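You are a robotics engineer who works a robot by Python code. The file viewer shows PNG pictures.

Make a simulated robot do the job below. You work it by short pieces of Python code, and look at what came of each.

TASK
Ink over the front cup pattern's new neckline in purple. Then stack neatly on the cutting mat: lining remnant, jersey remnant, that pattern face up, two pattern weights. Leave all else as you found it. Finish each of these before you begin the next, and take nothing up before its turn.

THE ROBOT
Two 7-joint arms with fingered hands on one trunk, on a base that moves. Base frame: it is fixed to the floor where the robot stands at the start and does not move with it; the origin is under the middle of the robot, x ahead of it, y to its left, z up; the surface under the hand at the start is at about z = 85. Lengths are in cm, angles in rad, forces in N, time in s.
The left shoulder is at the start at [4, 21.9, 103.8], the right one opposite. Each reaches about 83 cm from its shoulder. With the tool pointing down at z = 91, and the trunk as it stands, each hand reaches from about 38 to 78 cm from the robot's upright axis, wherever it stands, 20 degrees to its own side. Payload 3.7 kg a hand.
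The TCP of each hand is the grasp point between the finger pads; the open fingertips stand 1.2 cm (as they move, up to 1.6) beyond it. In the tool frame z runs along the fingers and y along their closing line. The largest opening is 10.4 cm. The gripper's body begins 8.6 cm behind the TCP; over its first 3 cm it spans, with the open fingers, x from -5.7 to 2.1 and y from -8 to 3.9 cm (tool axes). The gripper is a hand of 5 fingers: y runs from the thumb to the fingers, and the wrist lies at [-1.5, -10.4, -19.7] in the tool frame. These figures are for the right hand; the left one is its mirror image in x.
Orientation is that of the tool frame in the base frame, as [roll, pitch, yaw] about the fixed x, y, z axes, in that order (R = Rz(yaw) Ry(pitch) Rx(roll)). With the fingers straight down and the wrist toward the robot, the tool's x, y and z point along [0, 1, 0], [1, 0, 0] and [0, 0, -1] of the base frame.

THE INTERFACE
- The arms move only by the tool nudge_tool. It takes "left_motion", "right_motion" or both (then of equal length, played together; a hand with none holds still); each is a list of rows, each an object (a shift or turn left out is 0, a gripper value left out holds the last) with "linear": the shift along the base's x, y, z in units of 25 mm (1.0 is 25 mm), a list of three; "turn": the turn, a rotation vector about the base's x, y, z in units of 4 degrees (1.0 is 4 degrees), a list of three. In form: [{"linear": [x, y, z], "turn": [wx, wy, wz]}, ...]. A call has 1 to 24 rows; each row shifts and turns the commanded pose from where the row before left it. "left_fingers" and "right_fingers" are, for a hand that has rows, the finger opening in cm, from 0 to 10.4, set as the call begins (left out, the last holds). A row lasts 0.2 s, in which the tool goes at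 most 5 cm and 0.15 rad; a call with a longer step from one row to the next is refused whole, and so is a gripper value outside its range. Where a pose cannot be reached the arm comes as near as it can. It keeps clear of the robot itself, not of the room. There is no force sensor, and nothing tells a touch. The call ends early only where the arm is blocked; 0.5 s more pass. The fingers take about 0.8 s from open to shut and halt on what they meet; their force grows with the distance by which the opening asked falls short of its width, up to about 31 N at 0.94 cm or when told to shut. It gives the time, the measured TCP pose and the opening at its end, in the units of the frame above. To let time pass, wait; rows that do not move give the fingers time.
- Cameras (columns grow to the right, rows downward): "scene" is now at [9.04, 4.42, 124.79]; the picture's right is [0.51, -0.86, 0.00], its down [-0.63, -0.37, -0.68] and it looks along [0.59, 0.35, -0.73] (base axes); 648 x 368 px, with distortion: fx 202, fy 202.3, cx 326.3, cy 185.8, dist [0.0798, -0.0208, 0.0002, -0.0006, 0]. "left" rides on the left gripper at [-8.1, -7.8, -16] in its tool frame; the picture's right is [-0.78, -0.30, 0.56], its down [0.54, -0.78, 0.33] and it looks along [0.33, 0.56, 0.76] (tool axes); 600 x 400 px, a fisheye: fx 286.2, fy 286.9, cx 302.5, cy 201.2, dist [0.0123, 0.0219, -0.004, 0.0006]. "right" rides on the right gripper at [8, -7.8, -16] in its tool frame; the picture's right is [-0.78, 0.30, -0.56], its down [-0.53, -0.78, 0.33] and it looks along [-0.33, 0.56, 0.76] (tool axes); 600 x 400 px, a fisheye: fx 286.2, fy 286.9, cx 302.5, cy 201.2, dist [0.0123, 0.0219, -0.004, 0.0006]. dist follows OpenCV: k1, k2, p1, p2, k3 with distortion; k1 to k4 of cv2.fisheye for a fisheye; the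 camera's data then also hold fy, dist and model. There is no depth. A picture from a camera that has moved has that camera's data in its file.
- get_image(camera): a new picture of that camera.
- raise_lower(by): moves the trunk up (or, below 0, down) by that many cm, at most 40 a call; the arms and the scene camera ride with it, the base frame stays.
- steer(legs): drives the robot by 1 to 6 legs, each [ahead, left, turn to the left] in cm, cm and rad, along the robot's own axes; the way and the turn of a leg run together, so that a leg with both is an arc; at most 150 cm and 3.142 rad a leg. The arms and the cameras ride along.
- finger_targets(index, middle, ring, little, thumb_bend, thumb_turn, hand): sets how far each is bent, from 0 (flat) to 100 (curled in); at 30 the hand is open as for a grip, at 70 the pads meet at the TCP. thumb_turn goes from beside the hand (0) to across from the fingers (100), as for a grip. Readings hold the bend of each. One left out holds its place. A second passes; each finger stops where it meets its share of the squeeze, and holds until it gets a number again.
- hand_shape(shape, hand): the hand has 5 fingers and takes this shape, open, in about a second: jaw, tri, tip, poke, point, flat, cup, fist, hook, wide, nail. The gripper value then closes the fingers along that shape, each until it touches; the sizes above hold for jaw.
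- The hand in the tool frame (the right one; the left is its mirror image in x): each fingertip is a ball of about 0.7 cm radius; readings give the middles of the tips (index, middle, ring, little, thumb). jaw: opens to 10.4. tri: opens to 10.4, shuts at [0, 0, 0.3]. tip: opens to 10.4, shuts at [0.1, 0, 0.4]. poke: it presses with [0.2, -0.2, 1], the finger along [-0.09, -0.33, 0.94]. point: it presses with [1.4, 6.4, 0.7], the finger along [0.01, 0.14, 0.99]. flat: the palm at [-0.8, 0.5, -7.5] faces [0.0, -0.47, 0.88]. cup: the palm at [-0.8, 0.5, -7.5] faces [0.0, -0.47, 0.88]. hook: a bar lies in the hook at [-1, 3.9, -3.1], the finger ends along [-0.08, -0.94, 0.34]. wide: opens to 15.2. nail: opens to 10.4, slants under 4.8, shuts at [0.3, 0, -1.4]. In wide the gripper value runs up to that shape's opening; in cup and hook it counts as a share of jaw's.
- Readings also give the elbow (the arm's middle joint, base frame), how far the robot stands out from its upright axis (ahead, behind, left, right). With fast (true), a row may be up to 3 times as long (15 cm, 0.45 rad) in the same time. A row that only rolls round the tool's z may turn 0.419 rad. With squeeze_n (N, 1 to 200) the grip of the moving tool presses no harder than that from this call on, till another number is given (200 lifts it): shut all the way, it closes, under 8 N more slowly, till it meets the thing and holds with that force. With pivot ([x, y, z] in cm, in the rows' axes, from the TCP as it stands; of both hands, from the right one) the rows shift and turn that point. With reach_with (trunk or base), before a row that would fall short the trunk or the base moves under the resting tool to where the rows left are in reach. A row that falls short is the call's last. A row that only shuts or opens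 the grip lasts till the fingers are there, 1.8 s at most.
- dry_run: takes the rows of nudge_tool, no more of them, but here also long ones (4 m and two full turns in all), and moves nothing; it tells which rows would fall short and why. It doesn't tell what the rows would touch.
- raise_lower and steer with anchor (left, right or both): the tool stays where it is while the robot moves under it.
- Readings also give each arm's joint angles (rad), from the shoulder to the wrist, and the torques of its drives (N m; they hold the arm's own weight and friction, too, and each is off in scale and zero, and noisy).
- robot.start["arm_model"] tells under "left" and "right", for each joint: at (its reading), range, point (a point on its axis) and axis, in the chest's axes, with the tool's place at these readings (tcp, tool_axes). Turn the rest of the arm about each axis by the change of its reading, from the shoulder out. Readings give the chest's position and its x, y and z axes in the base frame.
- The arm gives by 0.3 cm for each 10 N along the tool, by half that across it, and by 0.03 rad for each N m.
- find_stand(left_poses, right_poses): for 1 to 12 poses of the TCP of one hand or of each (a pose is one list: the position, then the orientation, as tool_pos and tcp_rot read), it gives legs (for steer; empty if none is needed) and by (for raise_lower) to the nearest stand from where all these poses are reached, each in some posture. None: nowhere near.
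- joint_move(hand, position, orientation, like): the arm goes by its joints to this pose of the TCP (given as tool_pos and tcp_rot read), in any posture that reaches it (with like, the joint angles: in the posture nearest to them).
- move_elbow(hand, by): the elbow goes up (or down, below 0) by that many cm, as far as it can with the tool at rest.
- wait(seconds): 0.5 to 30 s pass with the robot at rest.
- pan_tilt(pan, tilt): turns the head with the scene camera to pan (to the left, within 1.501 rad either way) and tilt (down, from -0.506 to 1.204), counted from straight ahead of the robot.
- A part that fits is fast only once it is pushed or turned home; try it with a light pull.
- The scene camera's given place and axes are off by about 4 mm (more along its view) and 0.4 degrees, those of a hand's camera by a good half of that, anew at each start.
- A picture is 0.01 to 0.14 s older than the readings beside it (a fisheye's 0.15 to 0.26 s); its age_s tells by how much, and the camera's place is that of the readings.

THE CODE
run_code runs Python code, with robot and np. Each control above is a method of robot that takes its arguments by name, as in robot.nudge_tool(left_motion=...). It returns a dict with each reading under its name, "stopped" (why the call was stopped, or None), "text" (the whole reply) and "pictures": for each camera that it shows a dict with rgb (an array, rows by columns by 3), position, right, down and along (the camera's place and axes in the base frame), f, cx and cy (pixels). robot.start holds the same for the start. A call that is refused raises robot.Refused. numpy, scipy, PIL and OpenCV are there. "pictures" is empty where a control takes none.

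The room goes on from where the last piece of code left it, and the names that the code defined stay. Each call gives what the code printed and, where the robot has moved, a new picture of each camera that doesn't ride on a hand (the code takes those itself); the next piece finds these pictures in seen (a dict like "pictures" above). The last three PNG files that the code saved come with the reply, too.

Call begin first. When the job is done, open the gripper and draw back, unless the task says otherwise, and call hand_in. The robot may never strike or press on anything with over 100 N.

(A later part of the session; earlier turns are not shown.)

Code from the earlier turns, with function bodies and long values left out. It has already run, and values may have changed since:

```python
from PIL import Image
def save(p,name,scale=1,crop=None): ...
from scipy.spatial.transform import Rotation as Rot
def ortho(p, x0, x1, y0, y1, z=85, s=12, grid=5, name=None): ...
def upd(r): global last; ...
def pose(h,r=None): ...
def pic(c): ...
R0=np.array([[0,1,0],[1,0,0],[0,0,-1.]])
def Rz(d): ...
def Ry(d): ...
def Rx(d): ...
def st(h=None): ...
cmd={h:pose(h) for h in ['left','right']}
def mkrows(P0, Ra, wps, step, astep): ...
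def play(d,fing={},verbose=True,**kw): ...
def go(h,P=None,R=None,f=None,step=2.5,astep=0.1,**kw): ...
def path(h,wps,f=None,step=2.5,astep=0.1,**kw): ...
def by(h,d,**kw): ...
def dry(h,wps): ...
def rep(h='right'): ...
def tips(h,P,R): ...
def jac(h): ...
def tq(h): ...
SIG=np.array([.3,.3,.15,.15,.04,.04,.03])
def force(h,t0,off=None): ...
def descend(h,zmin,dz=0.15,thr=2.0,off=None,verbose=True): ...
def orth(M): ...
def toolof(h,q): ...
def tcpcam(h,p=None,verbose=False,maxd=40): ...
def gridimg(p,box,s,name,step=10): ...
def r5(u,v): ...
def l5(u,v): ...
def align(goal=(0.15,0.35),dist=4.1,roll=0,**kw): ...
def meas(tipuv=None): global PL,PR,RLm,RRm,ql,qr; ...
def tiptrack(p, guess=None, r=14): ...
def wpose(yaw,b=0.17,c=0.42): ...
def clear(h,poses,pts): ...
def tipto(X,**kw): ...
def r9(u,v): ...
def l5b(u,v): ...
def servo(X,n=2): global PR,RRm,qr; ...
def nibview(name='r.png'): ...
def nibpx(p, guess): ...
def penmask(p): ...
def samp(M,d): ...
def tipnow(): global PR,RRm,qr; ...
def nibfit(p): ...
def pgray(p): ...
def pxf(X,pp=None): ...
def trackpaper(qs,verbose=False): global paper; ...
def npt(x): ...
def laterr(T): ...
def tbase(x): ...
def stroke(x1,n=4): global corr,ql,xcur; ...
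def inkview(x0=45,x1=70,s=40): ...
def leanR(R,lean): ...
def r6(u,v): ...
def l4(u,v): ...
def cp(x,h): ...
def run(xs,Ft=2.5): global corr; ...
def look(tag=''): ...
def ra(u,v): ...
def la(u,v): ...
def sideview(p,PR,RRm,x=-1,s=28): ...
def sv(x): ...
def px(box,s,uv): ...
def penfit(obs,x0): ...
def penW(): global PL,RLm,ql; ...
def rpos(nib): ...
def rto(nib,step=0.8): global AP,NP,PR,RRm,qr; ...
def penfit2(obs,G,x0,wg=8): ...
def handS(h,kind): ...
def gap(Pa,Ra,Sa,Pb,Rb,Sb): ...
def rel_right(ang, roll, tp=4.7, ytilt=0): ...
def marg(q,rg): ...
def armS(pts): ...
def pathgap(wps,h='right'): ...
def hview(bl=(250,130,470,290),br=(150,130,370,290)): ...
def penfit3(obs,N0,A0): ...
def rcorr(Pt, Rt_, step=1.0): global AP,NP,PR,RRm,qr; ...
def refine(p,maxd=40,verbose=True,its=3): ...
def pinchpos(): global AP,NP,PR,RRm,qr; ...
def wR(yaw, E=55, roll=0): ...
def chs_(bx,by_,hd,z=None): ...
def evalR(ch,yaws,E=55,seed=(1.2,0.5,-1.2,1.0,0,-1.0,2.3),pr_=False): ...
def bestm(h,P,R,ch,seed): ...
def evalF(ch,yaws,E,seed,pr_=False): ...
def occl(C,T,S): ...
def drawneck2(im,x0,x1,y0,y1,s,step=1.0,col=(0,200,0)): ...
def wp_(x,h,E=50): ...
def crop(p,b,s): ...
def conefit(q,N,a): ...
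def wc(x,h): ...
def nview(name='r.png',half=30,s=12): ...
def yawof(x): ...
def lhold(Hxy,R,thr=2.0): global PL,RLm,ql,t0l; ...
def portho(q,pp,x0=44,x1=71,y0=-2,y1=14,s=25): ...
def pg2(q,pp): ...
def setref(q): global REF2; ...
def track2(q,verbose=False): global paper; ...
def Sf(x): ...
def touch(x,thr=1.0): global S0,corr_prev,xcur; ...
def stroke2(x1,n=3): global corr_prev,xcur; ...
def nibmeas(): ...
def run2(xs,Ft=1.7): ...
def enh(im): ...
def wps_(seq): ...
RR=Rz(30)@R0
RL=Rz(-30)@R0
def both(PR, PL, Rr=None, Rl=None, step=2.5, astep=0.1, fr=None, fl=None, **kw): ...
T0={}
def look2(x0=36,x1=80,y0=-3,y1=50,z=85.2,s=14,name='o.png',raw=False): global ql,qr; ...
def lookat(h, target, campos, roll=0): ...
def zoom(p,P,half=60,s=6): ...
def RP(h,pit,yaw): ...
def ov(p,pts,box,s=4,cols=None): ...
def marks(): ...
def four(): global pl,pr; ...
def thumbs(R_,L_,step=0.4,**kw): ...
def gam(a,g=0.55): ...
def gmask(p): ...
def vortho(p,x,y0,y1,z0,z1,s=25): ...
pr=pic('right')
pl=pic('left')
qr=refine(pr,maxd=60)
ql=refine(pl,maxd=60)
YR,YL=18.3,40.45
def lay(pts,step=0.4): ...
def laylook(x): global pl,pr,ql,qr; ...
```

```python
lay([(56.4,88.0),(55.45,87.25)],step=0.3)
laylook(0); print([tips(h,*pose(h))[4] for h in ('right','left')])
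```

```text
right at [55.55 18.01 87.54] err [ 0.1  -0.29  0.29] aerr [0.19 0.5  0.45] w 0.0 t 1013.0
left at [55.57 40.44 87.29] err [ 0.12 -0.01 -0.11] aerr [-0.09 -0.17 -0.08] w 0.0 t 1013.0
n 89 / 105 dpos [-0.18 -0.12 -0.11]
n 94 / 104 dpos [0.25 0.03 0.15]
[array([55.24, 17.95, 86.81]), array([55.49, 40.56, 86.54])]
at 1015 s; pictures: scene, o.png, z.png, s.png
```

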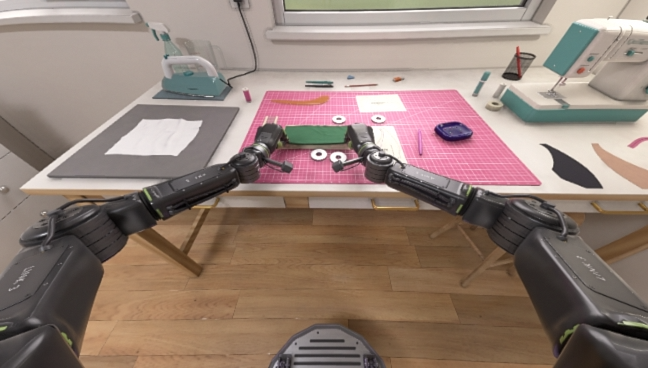

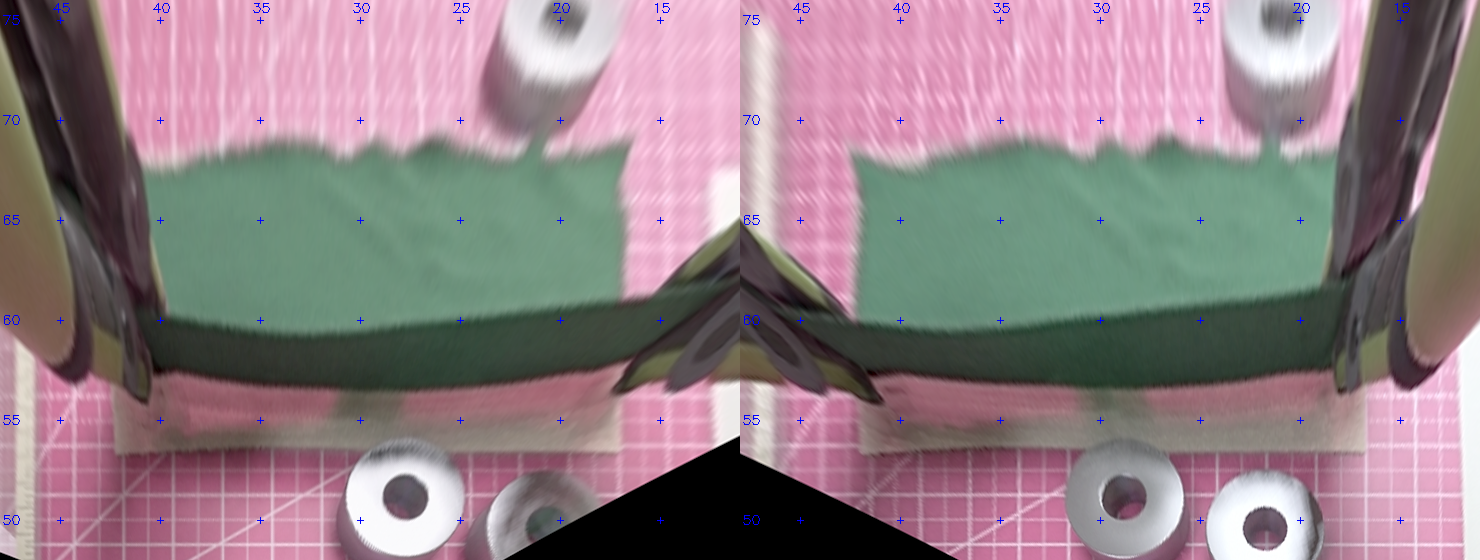

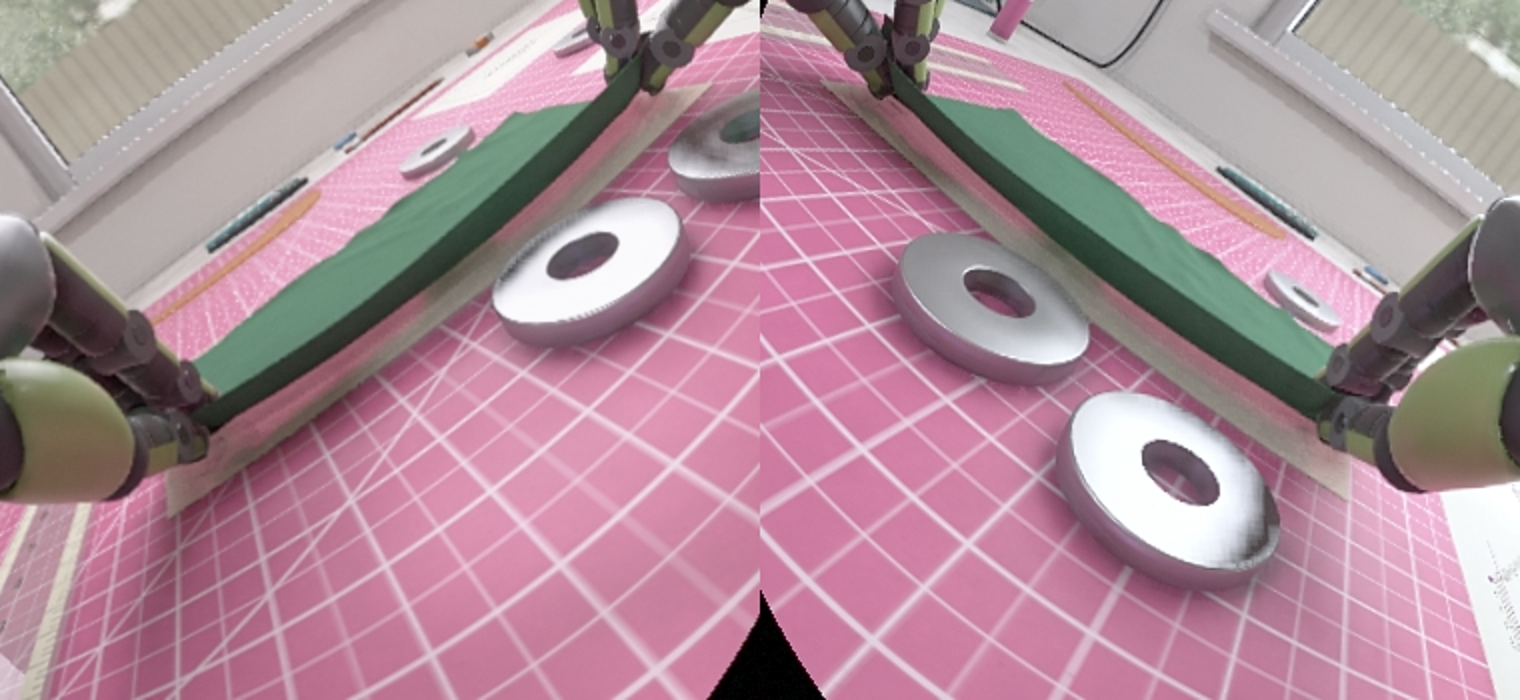

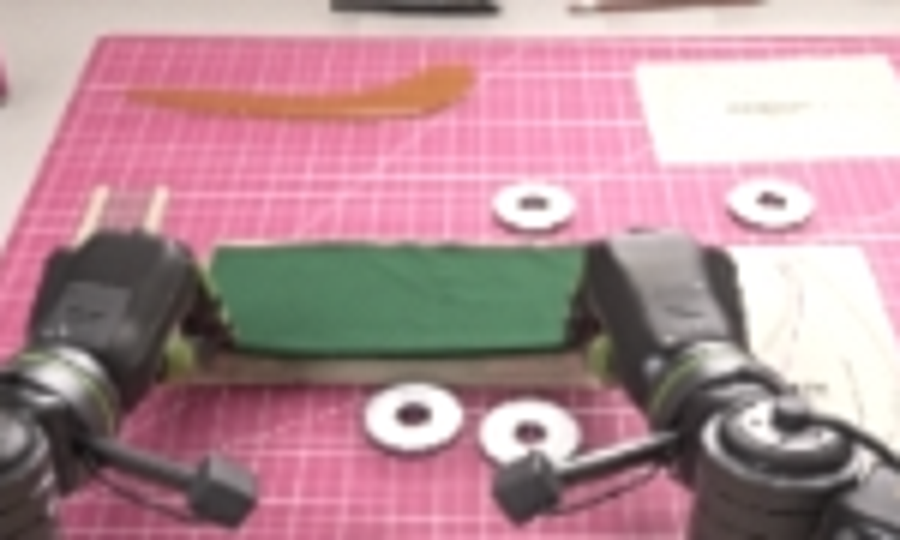

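```python
both(cmd['right'][0]+[0.1,0,0.05],cmd['left'][0]+[0.1,0,0.2],verbose=False)
both(None,None,fr=1.2,fl=1.2,verbose=False)
both(cmd['right'][0]+[-1.5,-0.15,0.1],cmd['left'][0]+[-1.5,0.15,0.1],step=0.25,verbose=False)
laylook(0); Image.open('z.png').save('z1.png')
both(cmd['right'][0]+[-2.5,-0.8,0.8],cmd['left'][0]+[-2.5,0.8,0.8],step=0.4)
laylook(0)
Image.fromarray(np.vstack([np.array(Image.open('z1.png')),np.array(Image.open('z.png'))])).save('z2.png')
```

```text
n 93 / 103 dpos [ 0.   -0.19  0.02]
n 94 / 104 dpos [ 0.08 -0.02  0.18]
right at [51.81 16.83 88.29] err [ 0.26 -0.52  0.09] aerr [0.21 0.39 0.45] w 1.25 t 1020.3
left at [51.63 41.18 88.4 ] err [ 0.08 -0.22 -0.1 ] aerr [-0.04 -0.18 -0.02] w 1.19 t 1020.3
n 136 / 150 dpos [-0.   -0.13 -0.18]
n 129 / 142 dpos [ 0.12 -0.08  0.23]
at 1020 s; pictures: scene, z.png, s.png, z2.png
```

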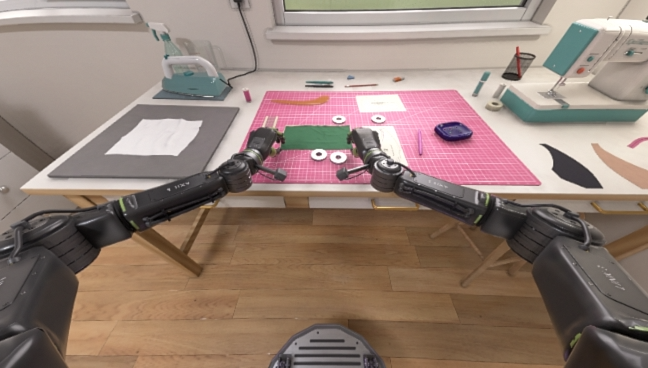

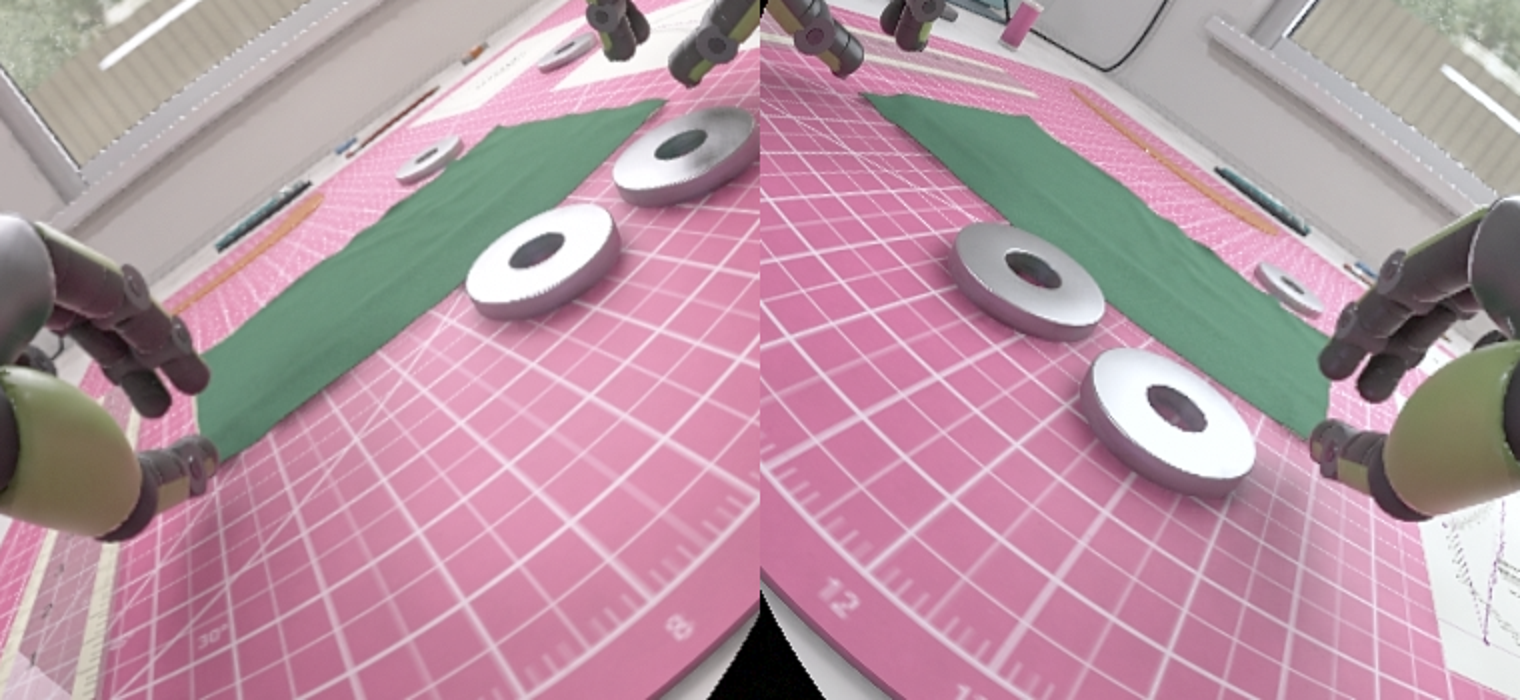

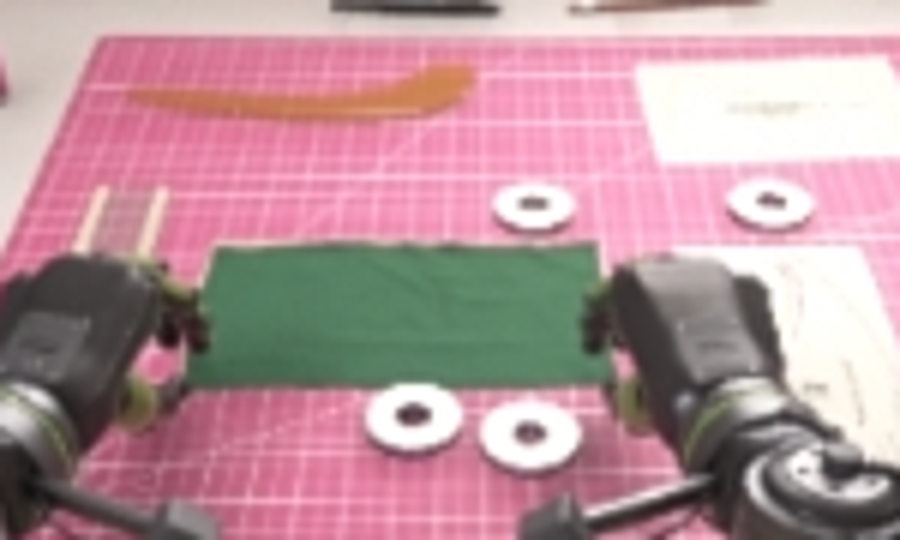

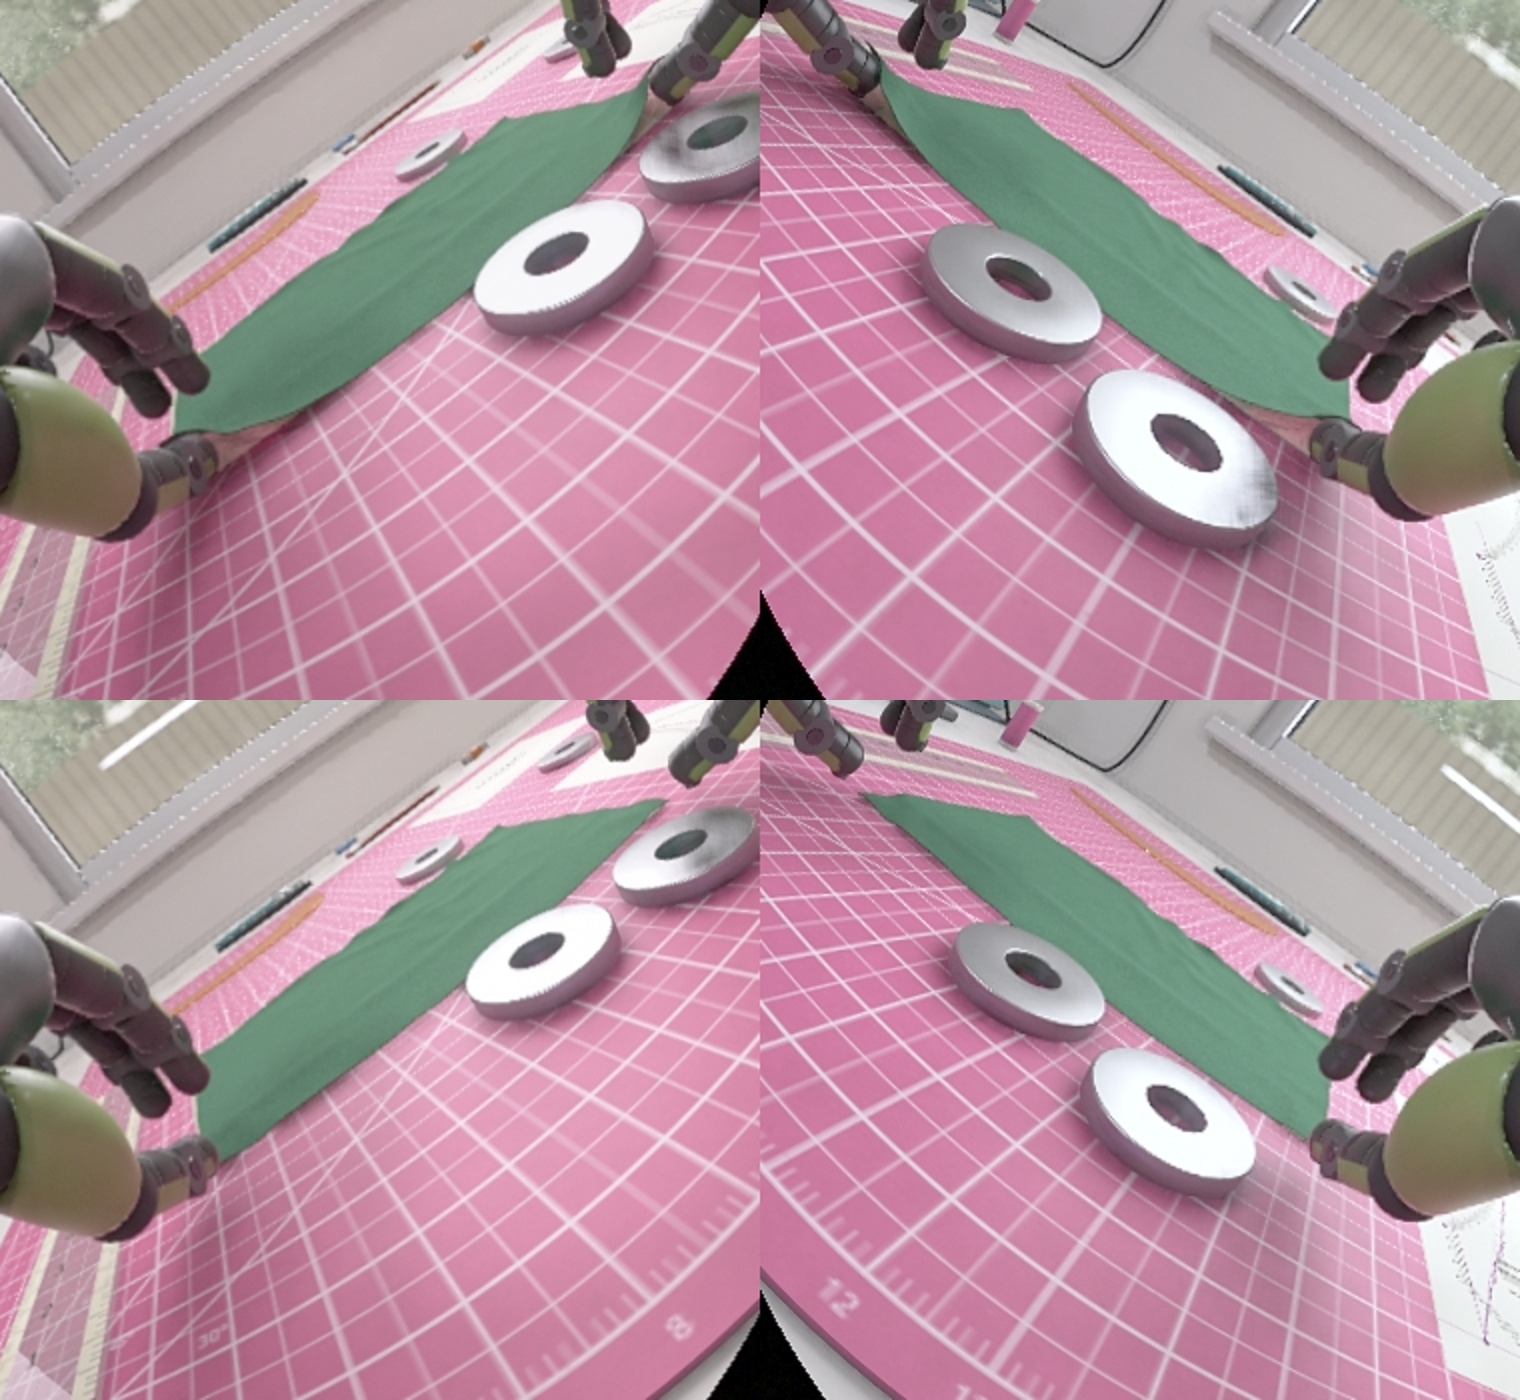

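```python
both([50,14,97],[50,44,97],step=2,verbose=False)
both([52,12,98],[52,46,98],RP('right',20,22),RP('left',20,22),verbose=False)
both([54,10,98],[54,47,98],RR,RL); st()
for h in ('right','left'): upd(robot.hand_shape(shape='poke',hand=h))
look2(x0=42,x1=77,y0=-12,y1=48,z=85.3,s=14,raw=False)
ortho(ql,44,77,8,48,z=85.4,s=28,name='ol.png'); ortho(qr,44,77,8,48,z=85.4,s=28,name='or.png')
```

```text
right at [54.15  9.56 98.19] err [ 0.15 -0.44  0.19] aerr [0.15 0.19 0.21] w 1.25 t 1024.7
left at [54.08 46.93 97.82] err [ 0.08 -0.07 -0.18] aerr [-0.46  0.23  0.1 ] w 1.19 t 1024.7
left [54.08 46.93 97.82] rel [ -0.51   0.1  -29.9 ] w 1.19 tri q [1.772, 0.536, -1.709, 0.894, 1.859, -1.016, -0.211] elbow [ 17.27  61.45 115.36]
right [54.15  9.56 98.19] rel [ 0.2   0.15 30.21] w 1.25 tri q [1.676, 0.463, -1.47, 0.956, 1.578, -1.098, -0.019] elbow [ 19.3   -9.21 112.89]
n 273 / 279 dpos [ 0.18 -0.09 -0.14]
n 308 / 316 dpos [ 0.1  -0.19  0.01]
at 1028 s; pictures: scene, o.png, ol.png, or.png
```

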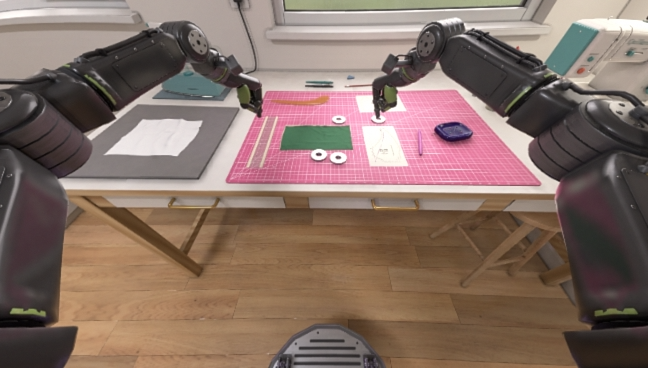

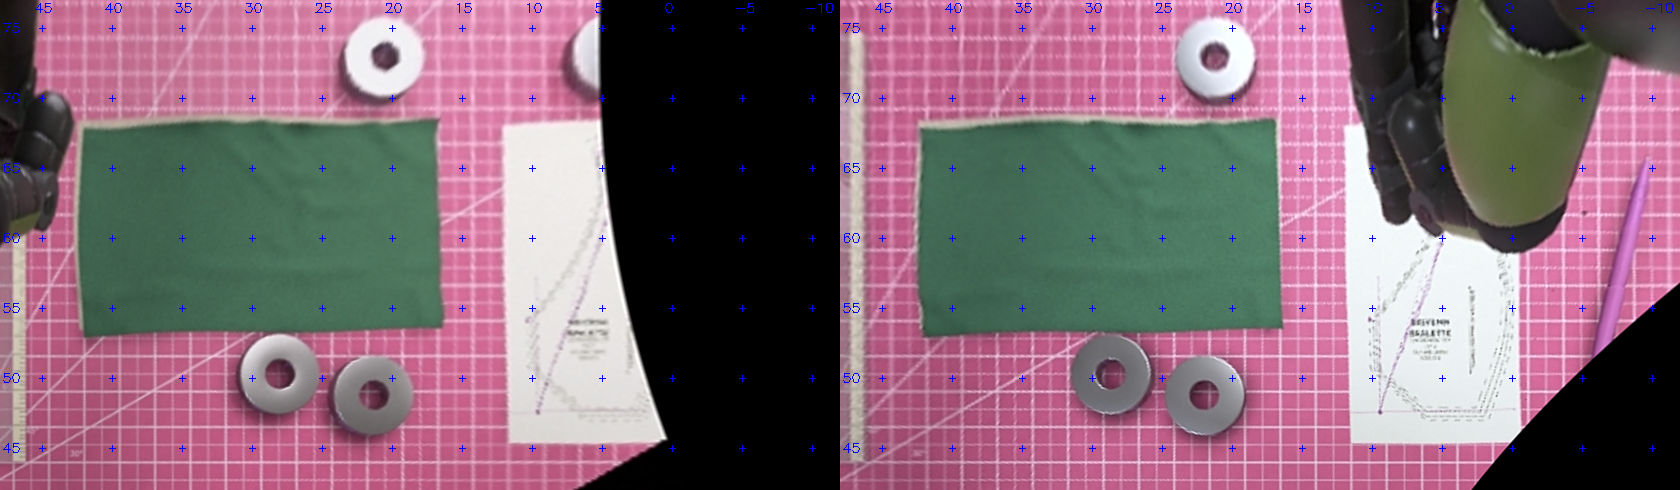

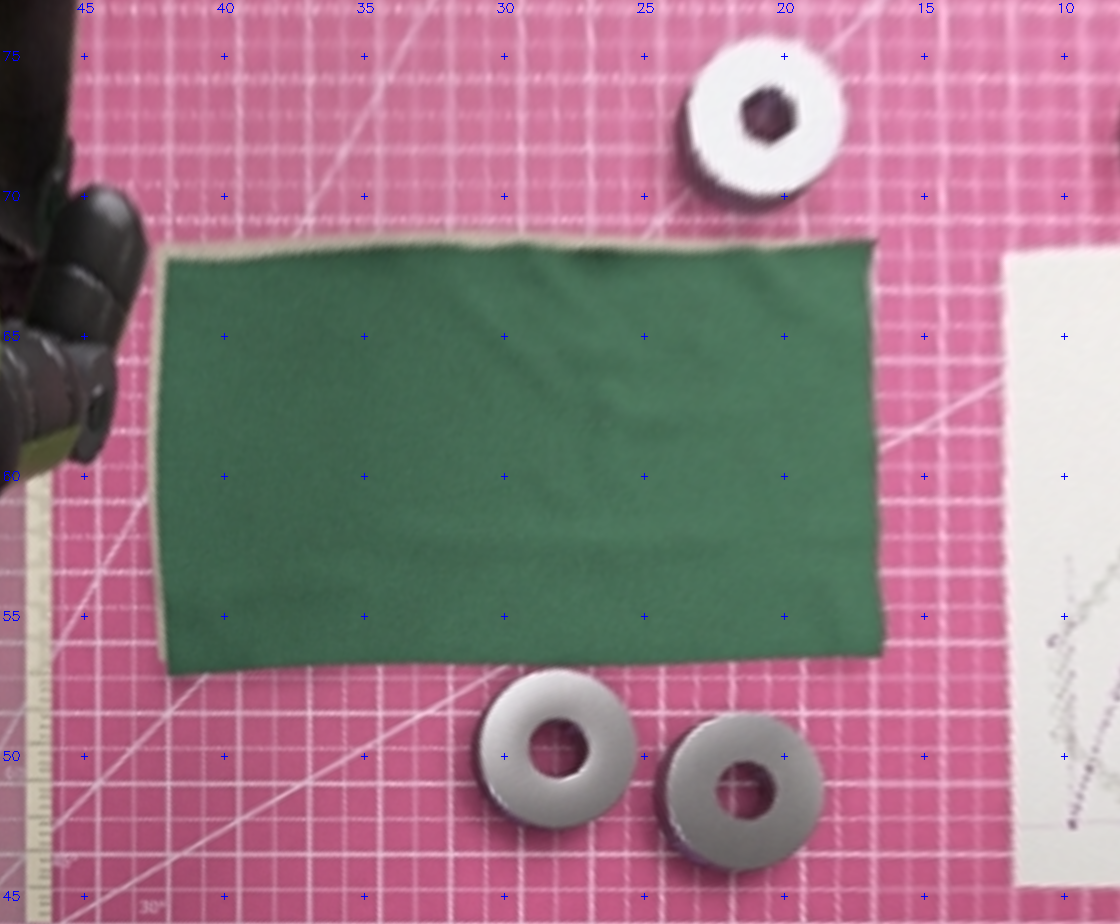

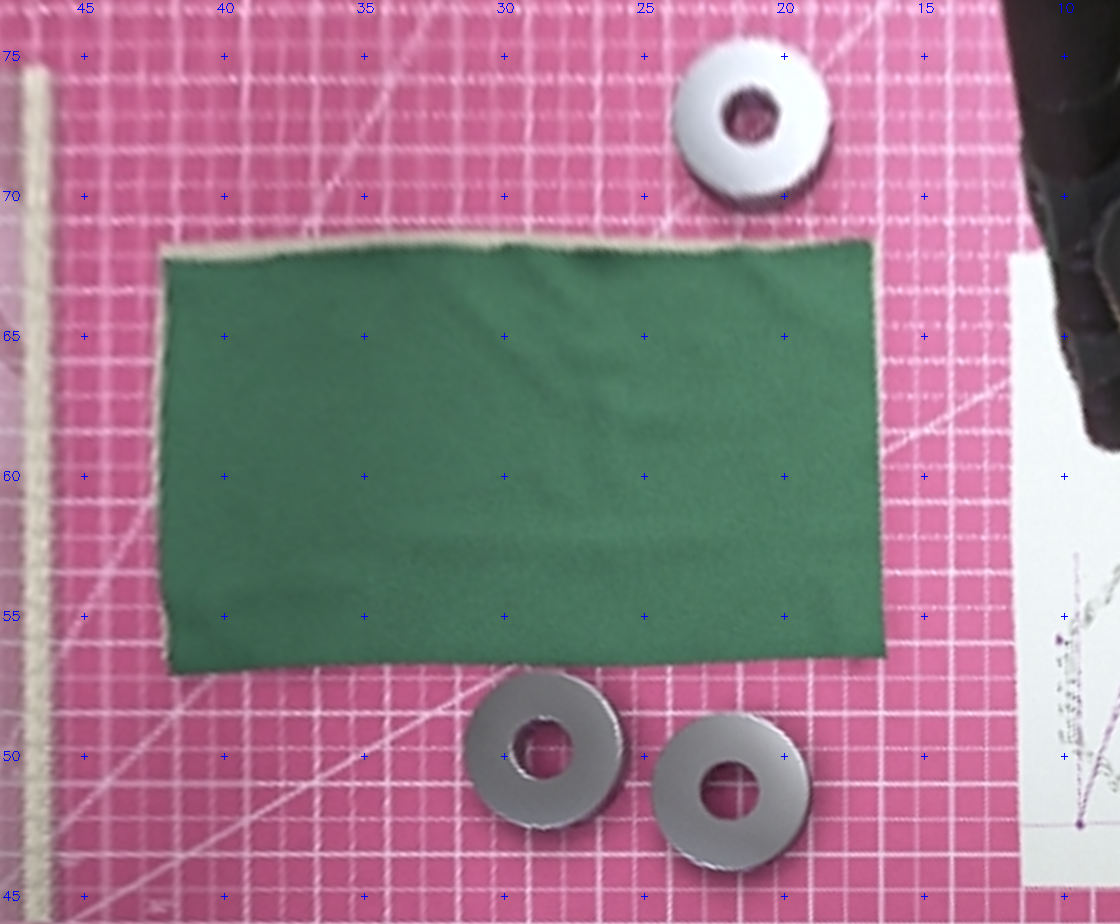

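```python
upd(robot.hand_shape(shape='tri',hand='right'))
go('left',[42,38,99],RL,verbose=False)
Rt=Ry(-0.8)@R0
go('right',[57.3,3.0,92],Rt,f=6,squeeze_n=200)
go('right',[57.3,3.0,87.3],step=1.2); st('right'); rep('right')
P,R,q=tcpcam('right',verbose=True); print(P,np.degrees(Rot.from_matrix(R@R0.T).as_rotvec())); print(tips('right',P,R)[[0,1,4]]); save(q,'r.png',2)
dry('right',[([42.4,1.5,86.3],None),([43.6,1.9,86.3],Rz(30)@Rt),([44.5,3,86.3],Rz(60)@Rt),([44.6,4.5,86.3],Rz(90)@Rt),([40.8,4.5,86.3],None),([40.8,29.8,86.3],None)]);
```

```text
right at [57.5   2.41 92.31] err [ 0.2  -0.59  0.31] aerr [ 0.63  0.36 -0.1 ] w 6.0 t 1032.5
right at [57.69  2.68 87.53] err [ 0.39 -0.32  0.23] aerr [0.57 0.37 0.01] w 6.0 t 1033.8
right [57.69  2.68 87.53] rel [ 0.57 -0.43  0.01] w 6.0 tri q [1.546, 0.48, -1.611, 0.913, 1.262, -0.932, 0.562] elbow [ 19.43  -9.82 109.1 ]
w 6.0 bend [47.0, 47.0, 95.0, 96.0, 47.0, 100.0] tips [[1.0, 3.68, 0.45], [-0.91, 3.71, 0.37], [-2.43, -0.71, -5.59], [-3.66, -0.77, -6.18], [-0.06, -3.8, 0.35]] tq [18.86, -0.04, 6.76, -0.94, -0.4, 0.58, 0.06]
n 243 / 251 dpos [0.06 0.02 0.07]
[57.59  2.75 87.42] [ 0.63 -0.18 -0.01]
[[61.27  3.76 87.  ]
 [61.3   1.85 87.06]
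 [53.79  2.7  87.06]]
every row is in reach
right fingertips at the last pose, as now bent (base frame): [[25.8, 45.1, 86.1], [27.4, 45.8, 86.1], [30.6, 42.2, 91.9], [31.6, 42.5, 92.6], [29.3, 38.4, 86.1]]
at 1034 s; pictures: scene, r.png
```

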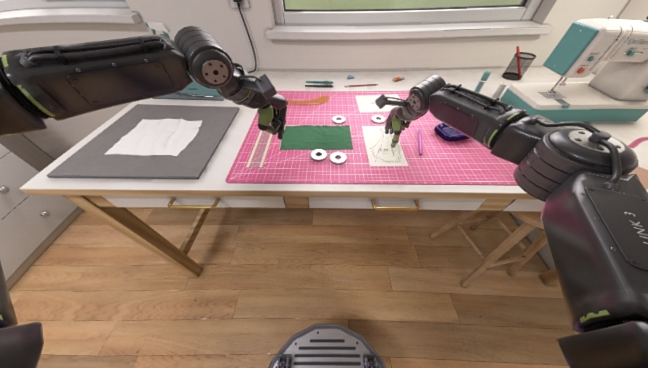

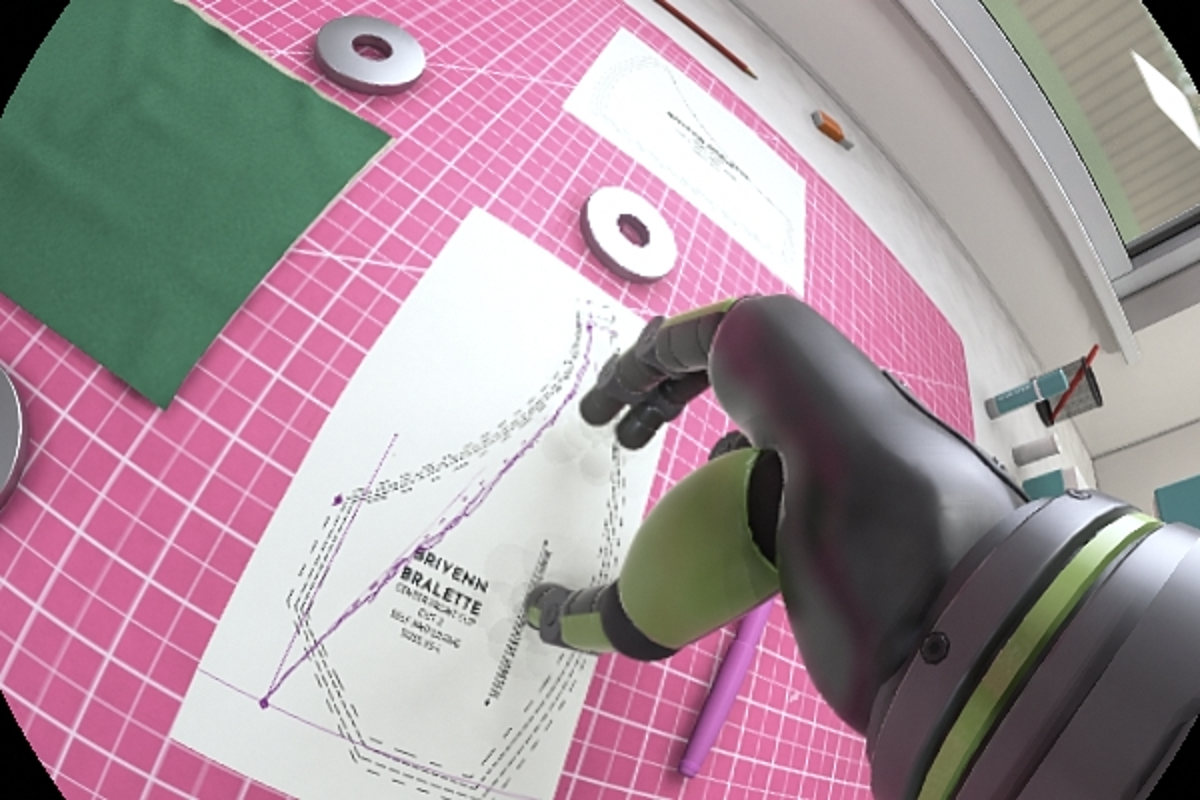

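```python
h='right'; by(h,[0,0,-0.5],verbose=False); T0[h]=tq(h); print(descend(h,85.5,dz=0.12,thr=5)); rep(h)
J=jac(h); print('wrench',np.linalg.lstsq(J.T/SIG[:,None],-(tq(h)-T0[h])/SIG,rcond=None)[0])
P,R,q=tcpcam(h); print(P,tips(h,P,R)[[0,1,4]])
by(h,[-5,-0.3,0],step=0.5); print(force(h,T0[h]))
look2(x0=30,x1=72,y0=-12,y1=25,z=85.2,s=18); save(qr,'r.png',2)
```

```text
cmd z 86.56 read 86.55 F [ 0.05  0.14 -0.2 ]
cmd z 86.44 read 86.52 F [ 0.28 -0.26  0.07]
cmd z 86.32 read 86.43 F [ 0.98  0.12 -0.18]
cmd z 86.20 read 86.42 F [ 1.07 -0.29  2.  ]
cmd z 86.08 read 86.40 F [ 1.96 -0.43  5.  ]
True
w 6.0 bend [47.0, 47.0, 95.0, 96.0, 47.0, 100.0] tips [[1.0, 3.68, 0.45], [-0.91, 3.71, 0.37], [-2.43, -0.71, -5.59], [-3.66, -0.77, -6.18], [0.01, -3.76, 0.3]] tq [14.68, -0.92, 5.41, -1.32, 0.0, -0.06, -0.08]
wrench [-9.1  -1.09  5.76  0.07 -2.06 -0.25]
[57.53  2.57 86.42] [[61.22  3.57 85.99]
 [61.24  1.66 86.05]
 [53.77  2.59 86.1 ]]
right at [52.5   2.28 86.55] err [ 0.2  -0.42  0.47] aerr [0.63 0.31 0.01] w 6.05 t 1039.9
[1.94 0.61 4.16]
n 239 / 242 dpos [ 0.2  -0.07 -0.01]
n 256 / 272 dpos [ 0.02 -0.18 -0.03]
at 1040 s; pictures: scene, o.png, r.png
```

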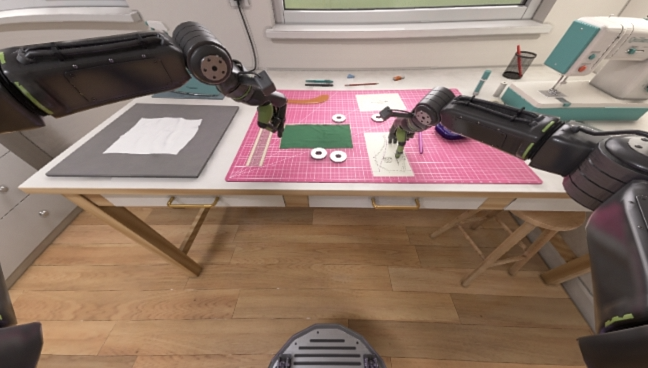

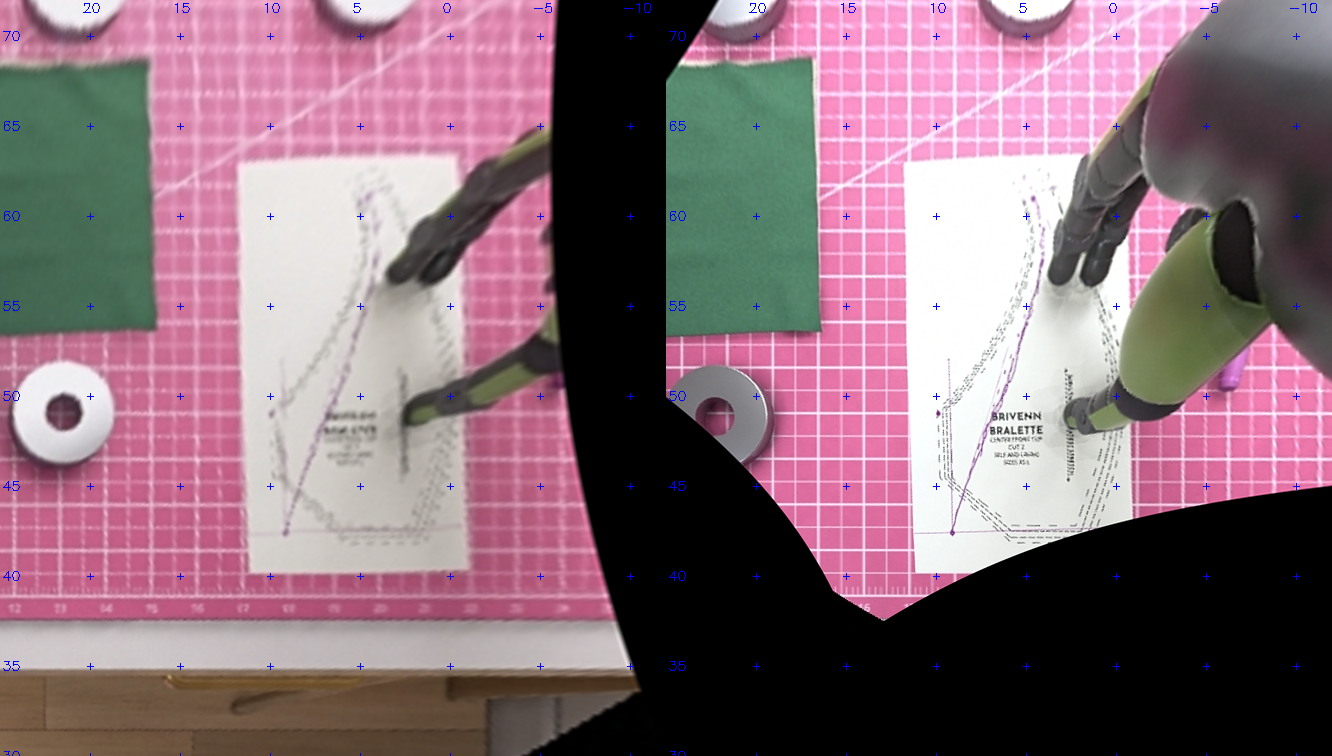

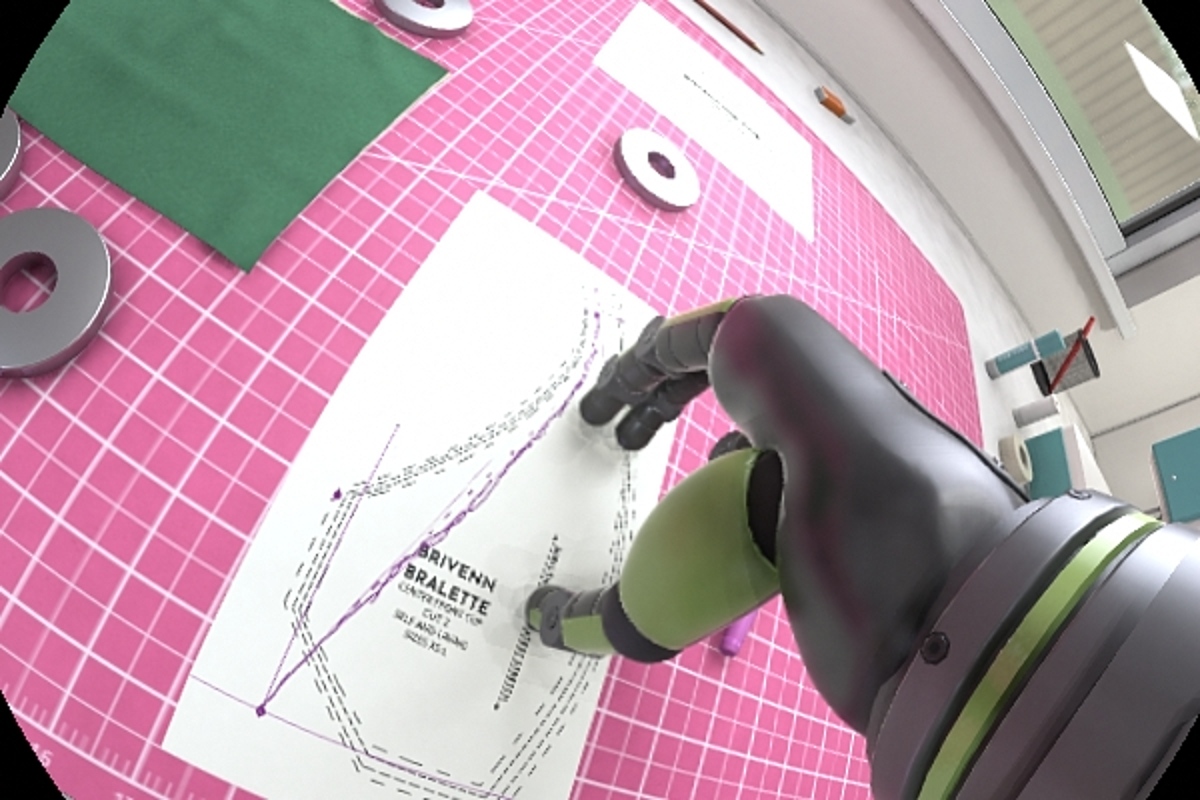

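```python
Rt=Ry(0.5)@Rx(-0.5)@R0
go(h,cmd[h][0]+[0,0,-0.12],Rt); print(force(h,T0[h])); ZT=cmd[h][0][2]
by(h,[-7,-0.6,0],step=0.6)
off=np.array([0.6,-2.55,0]) # TCP(cmd) relative to paper centre, paper frame
def pp(xc,yc,th): 
    v=Rz(th)@off; return (np.array([xc+v[0],yc+v[1],ZT]),Rz(th)@Rt)
print(cmd[h][0]-off)
path(h,[pp(43.5,4.6,7),pp(42.6,4.5,15)],step=0.5,astep=0.04); print(force(h,T0[h]))
look2(x0=26,x1=62,y0=-12,y1=25,z=85.2,s=20); save(qr,'r.png',2); save(ql,'l.png',2)
```

```text
right at [52.47  2.29 86.56] err [ 0.17 -0.41  0.6 ] aerr [ 0.56 -0.41 -0.05] w 6.39 t 1040.5
[ 1.02 -0.01  6.22]
right at [45.57  1.77 86.45] err [ 0.27 -0.33  0.49] aerr [ 0.67 -0.65  0.01] w 4.46 t 1043.3
[44.7   4.65 85.96]
right at [44.09  1.78 86.48] err [ 0.25 -0.41  0.52] aerr [ 0.45 -0.19 -0.21] w 4.46 t 1045.2
[ 2.55 -1.38  6.6 ]
n 243 / 247 dpos [ 0.22 -0.06 -0.01]
n 293 / 313 dpos [ 0.07 -0.15  0.05]
at 1045 s; pictures: scene, o.png, r.png, l.png
```

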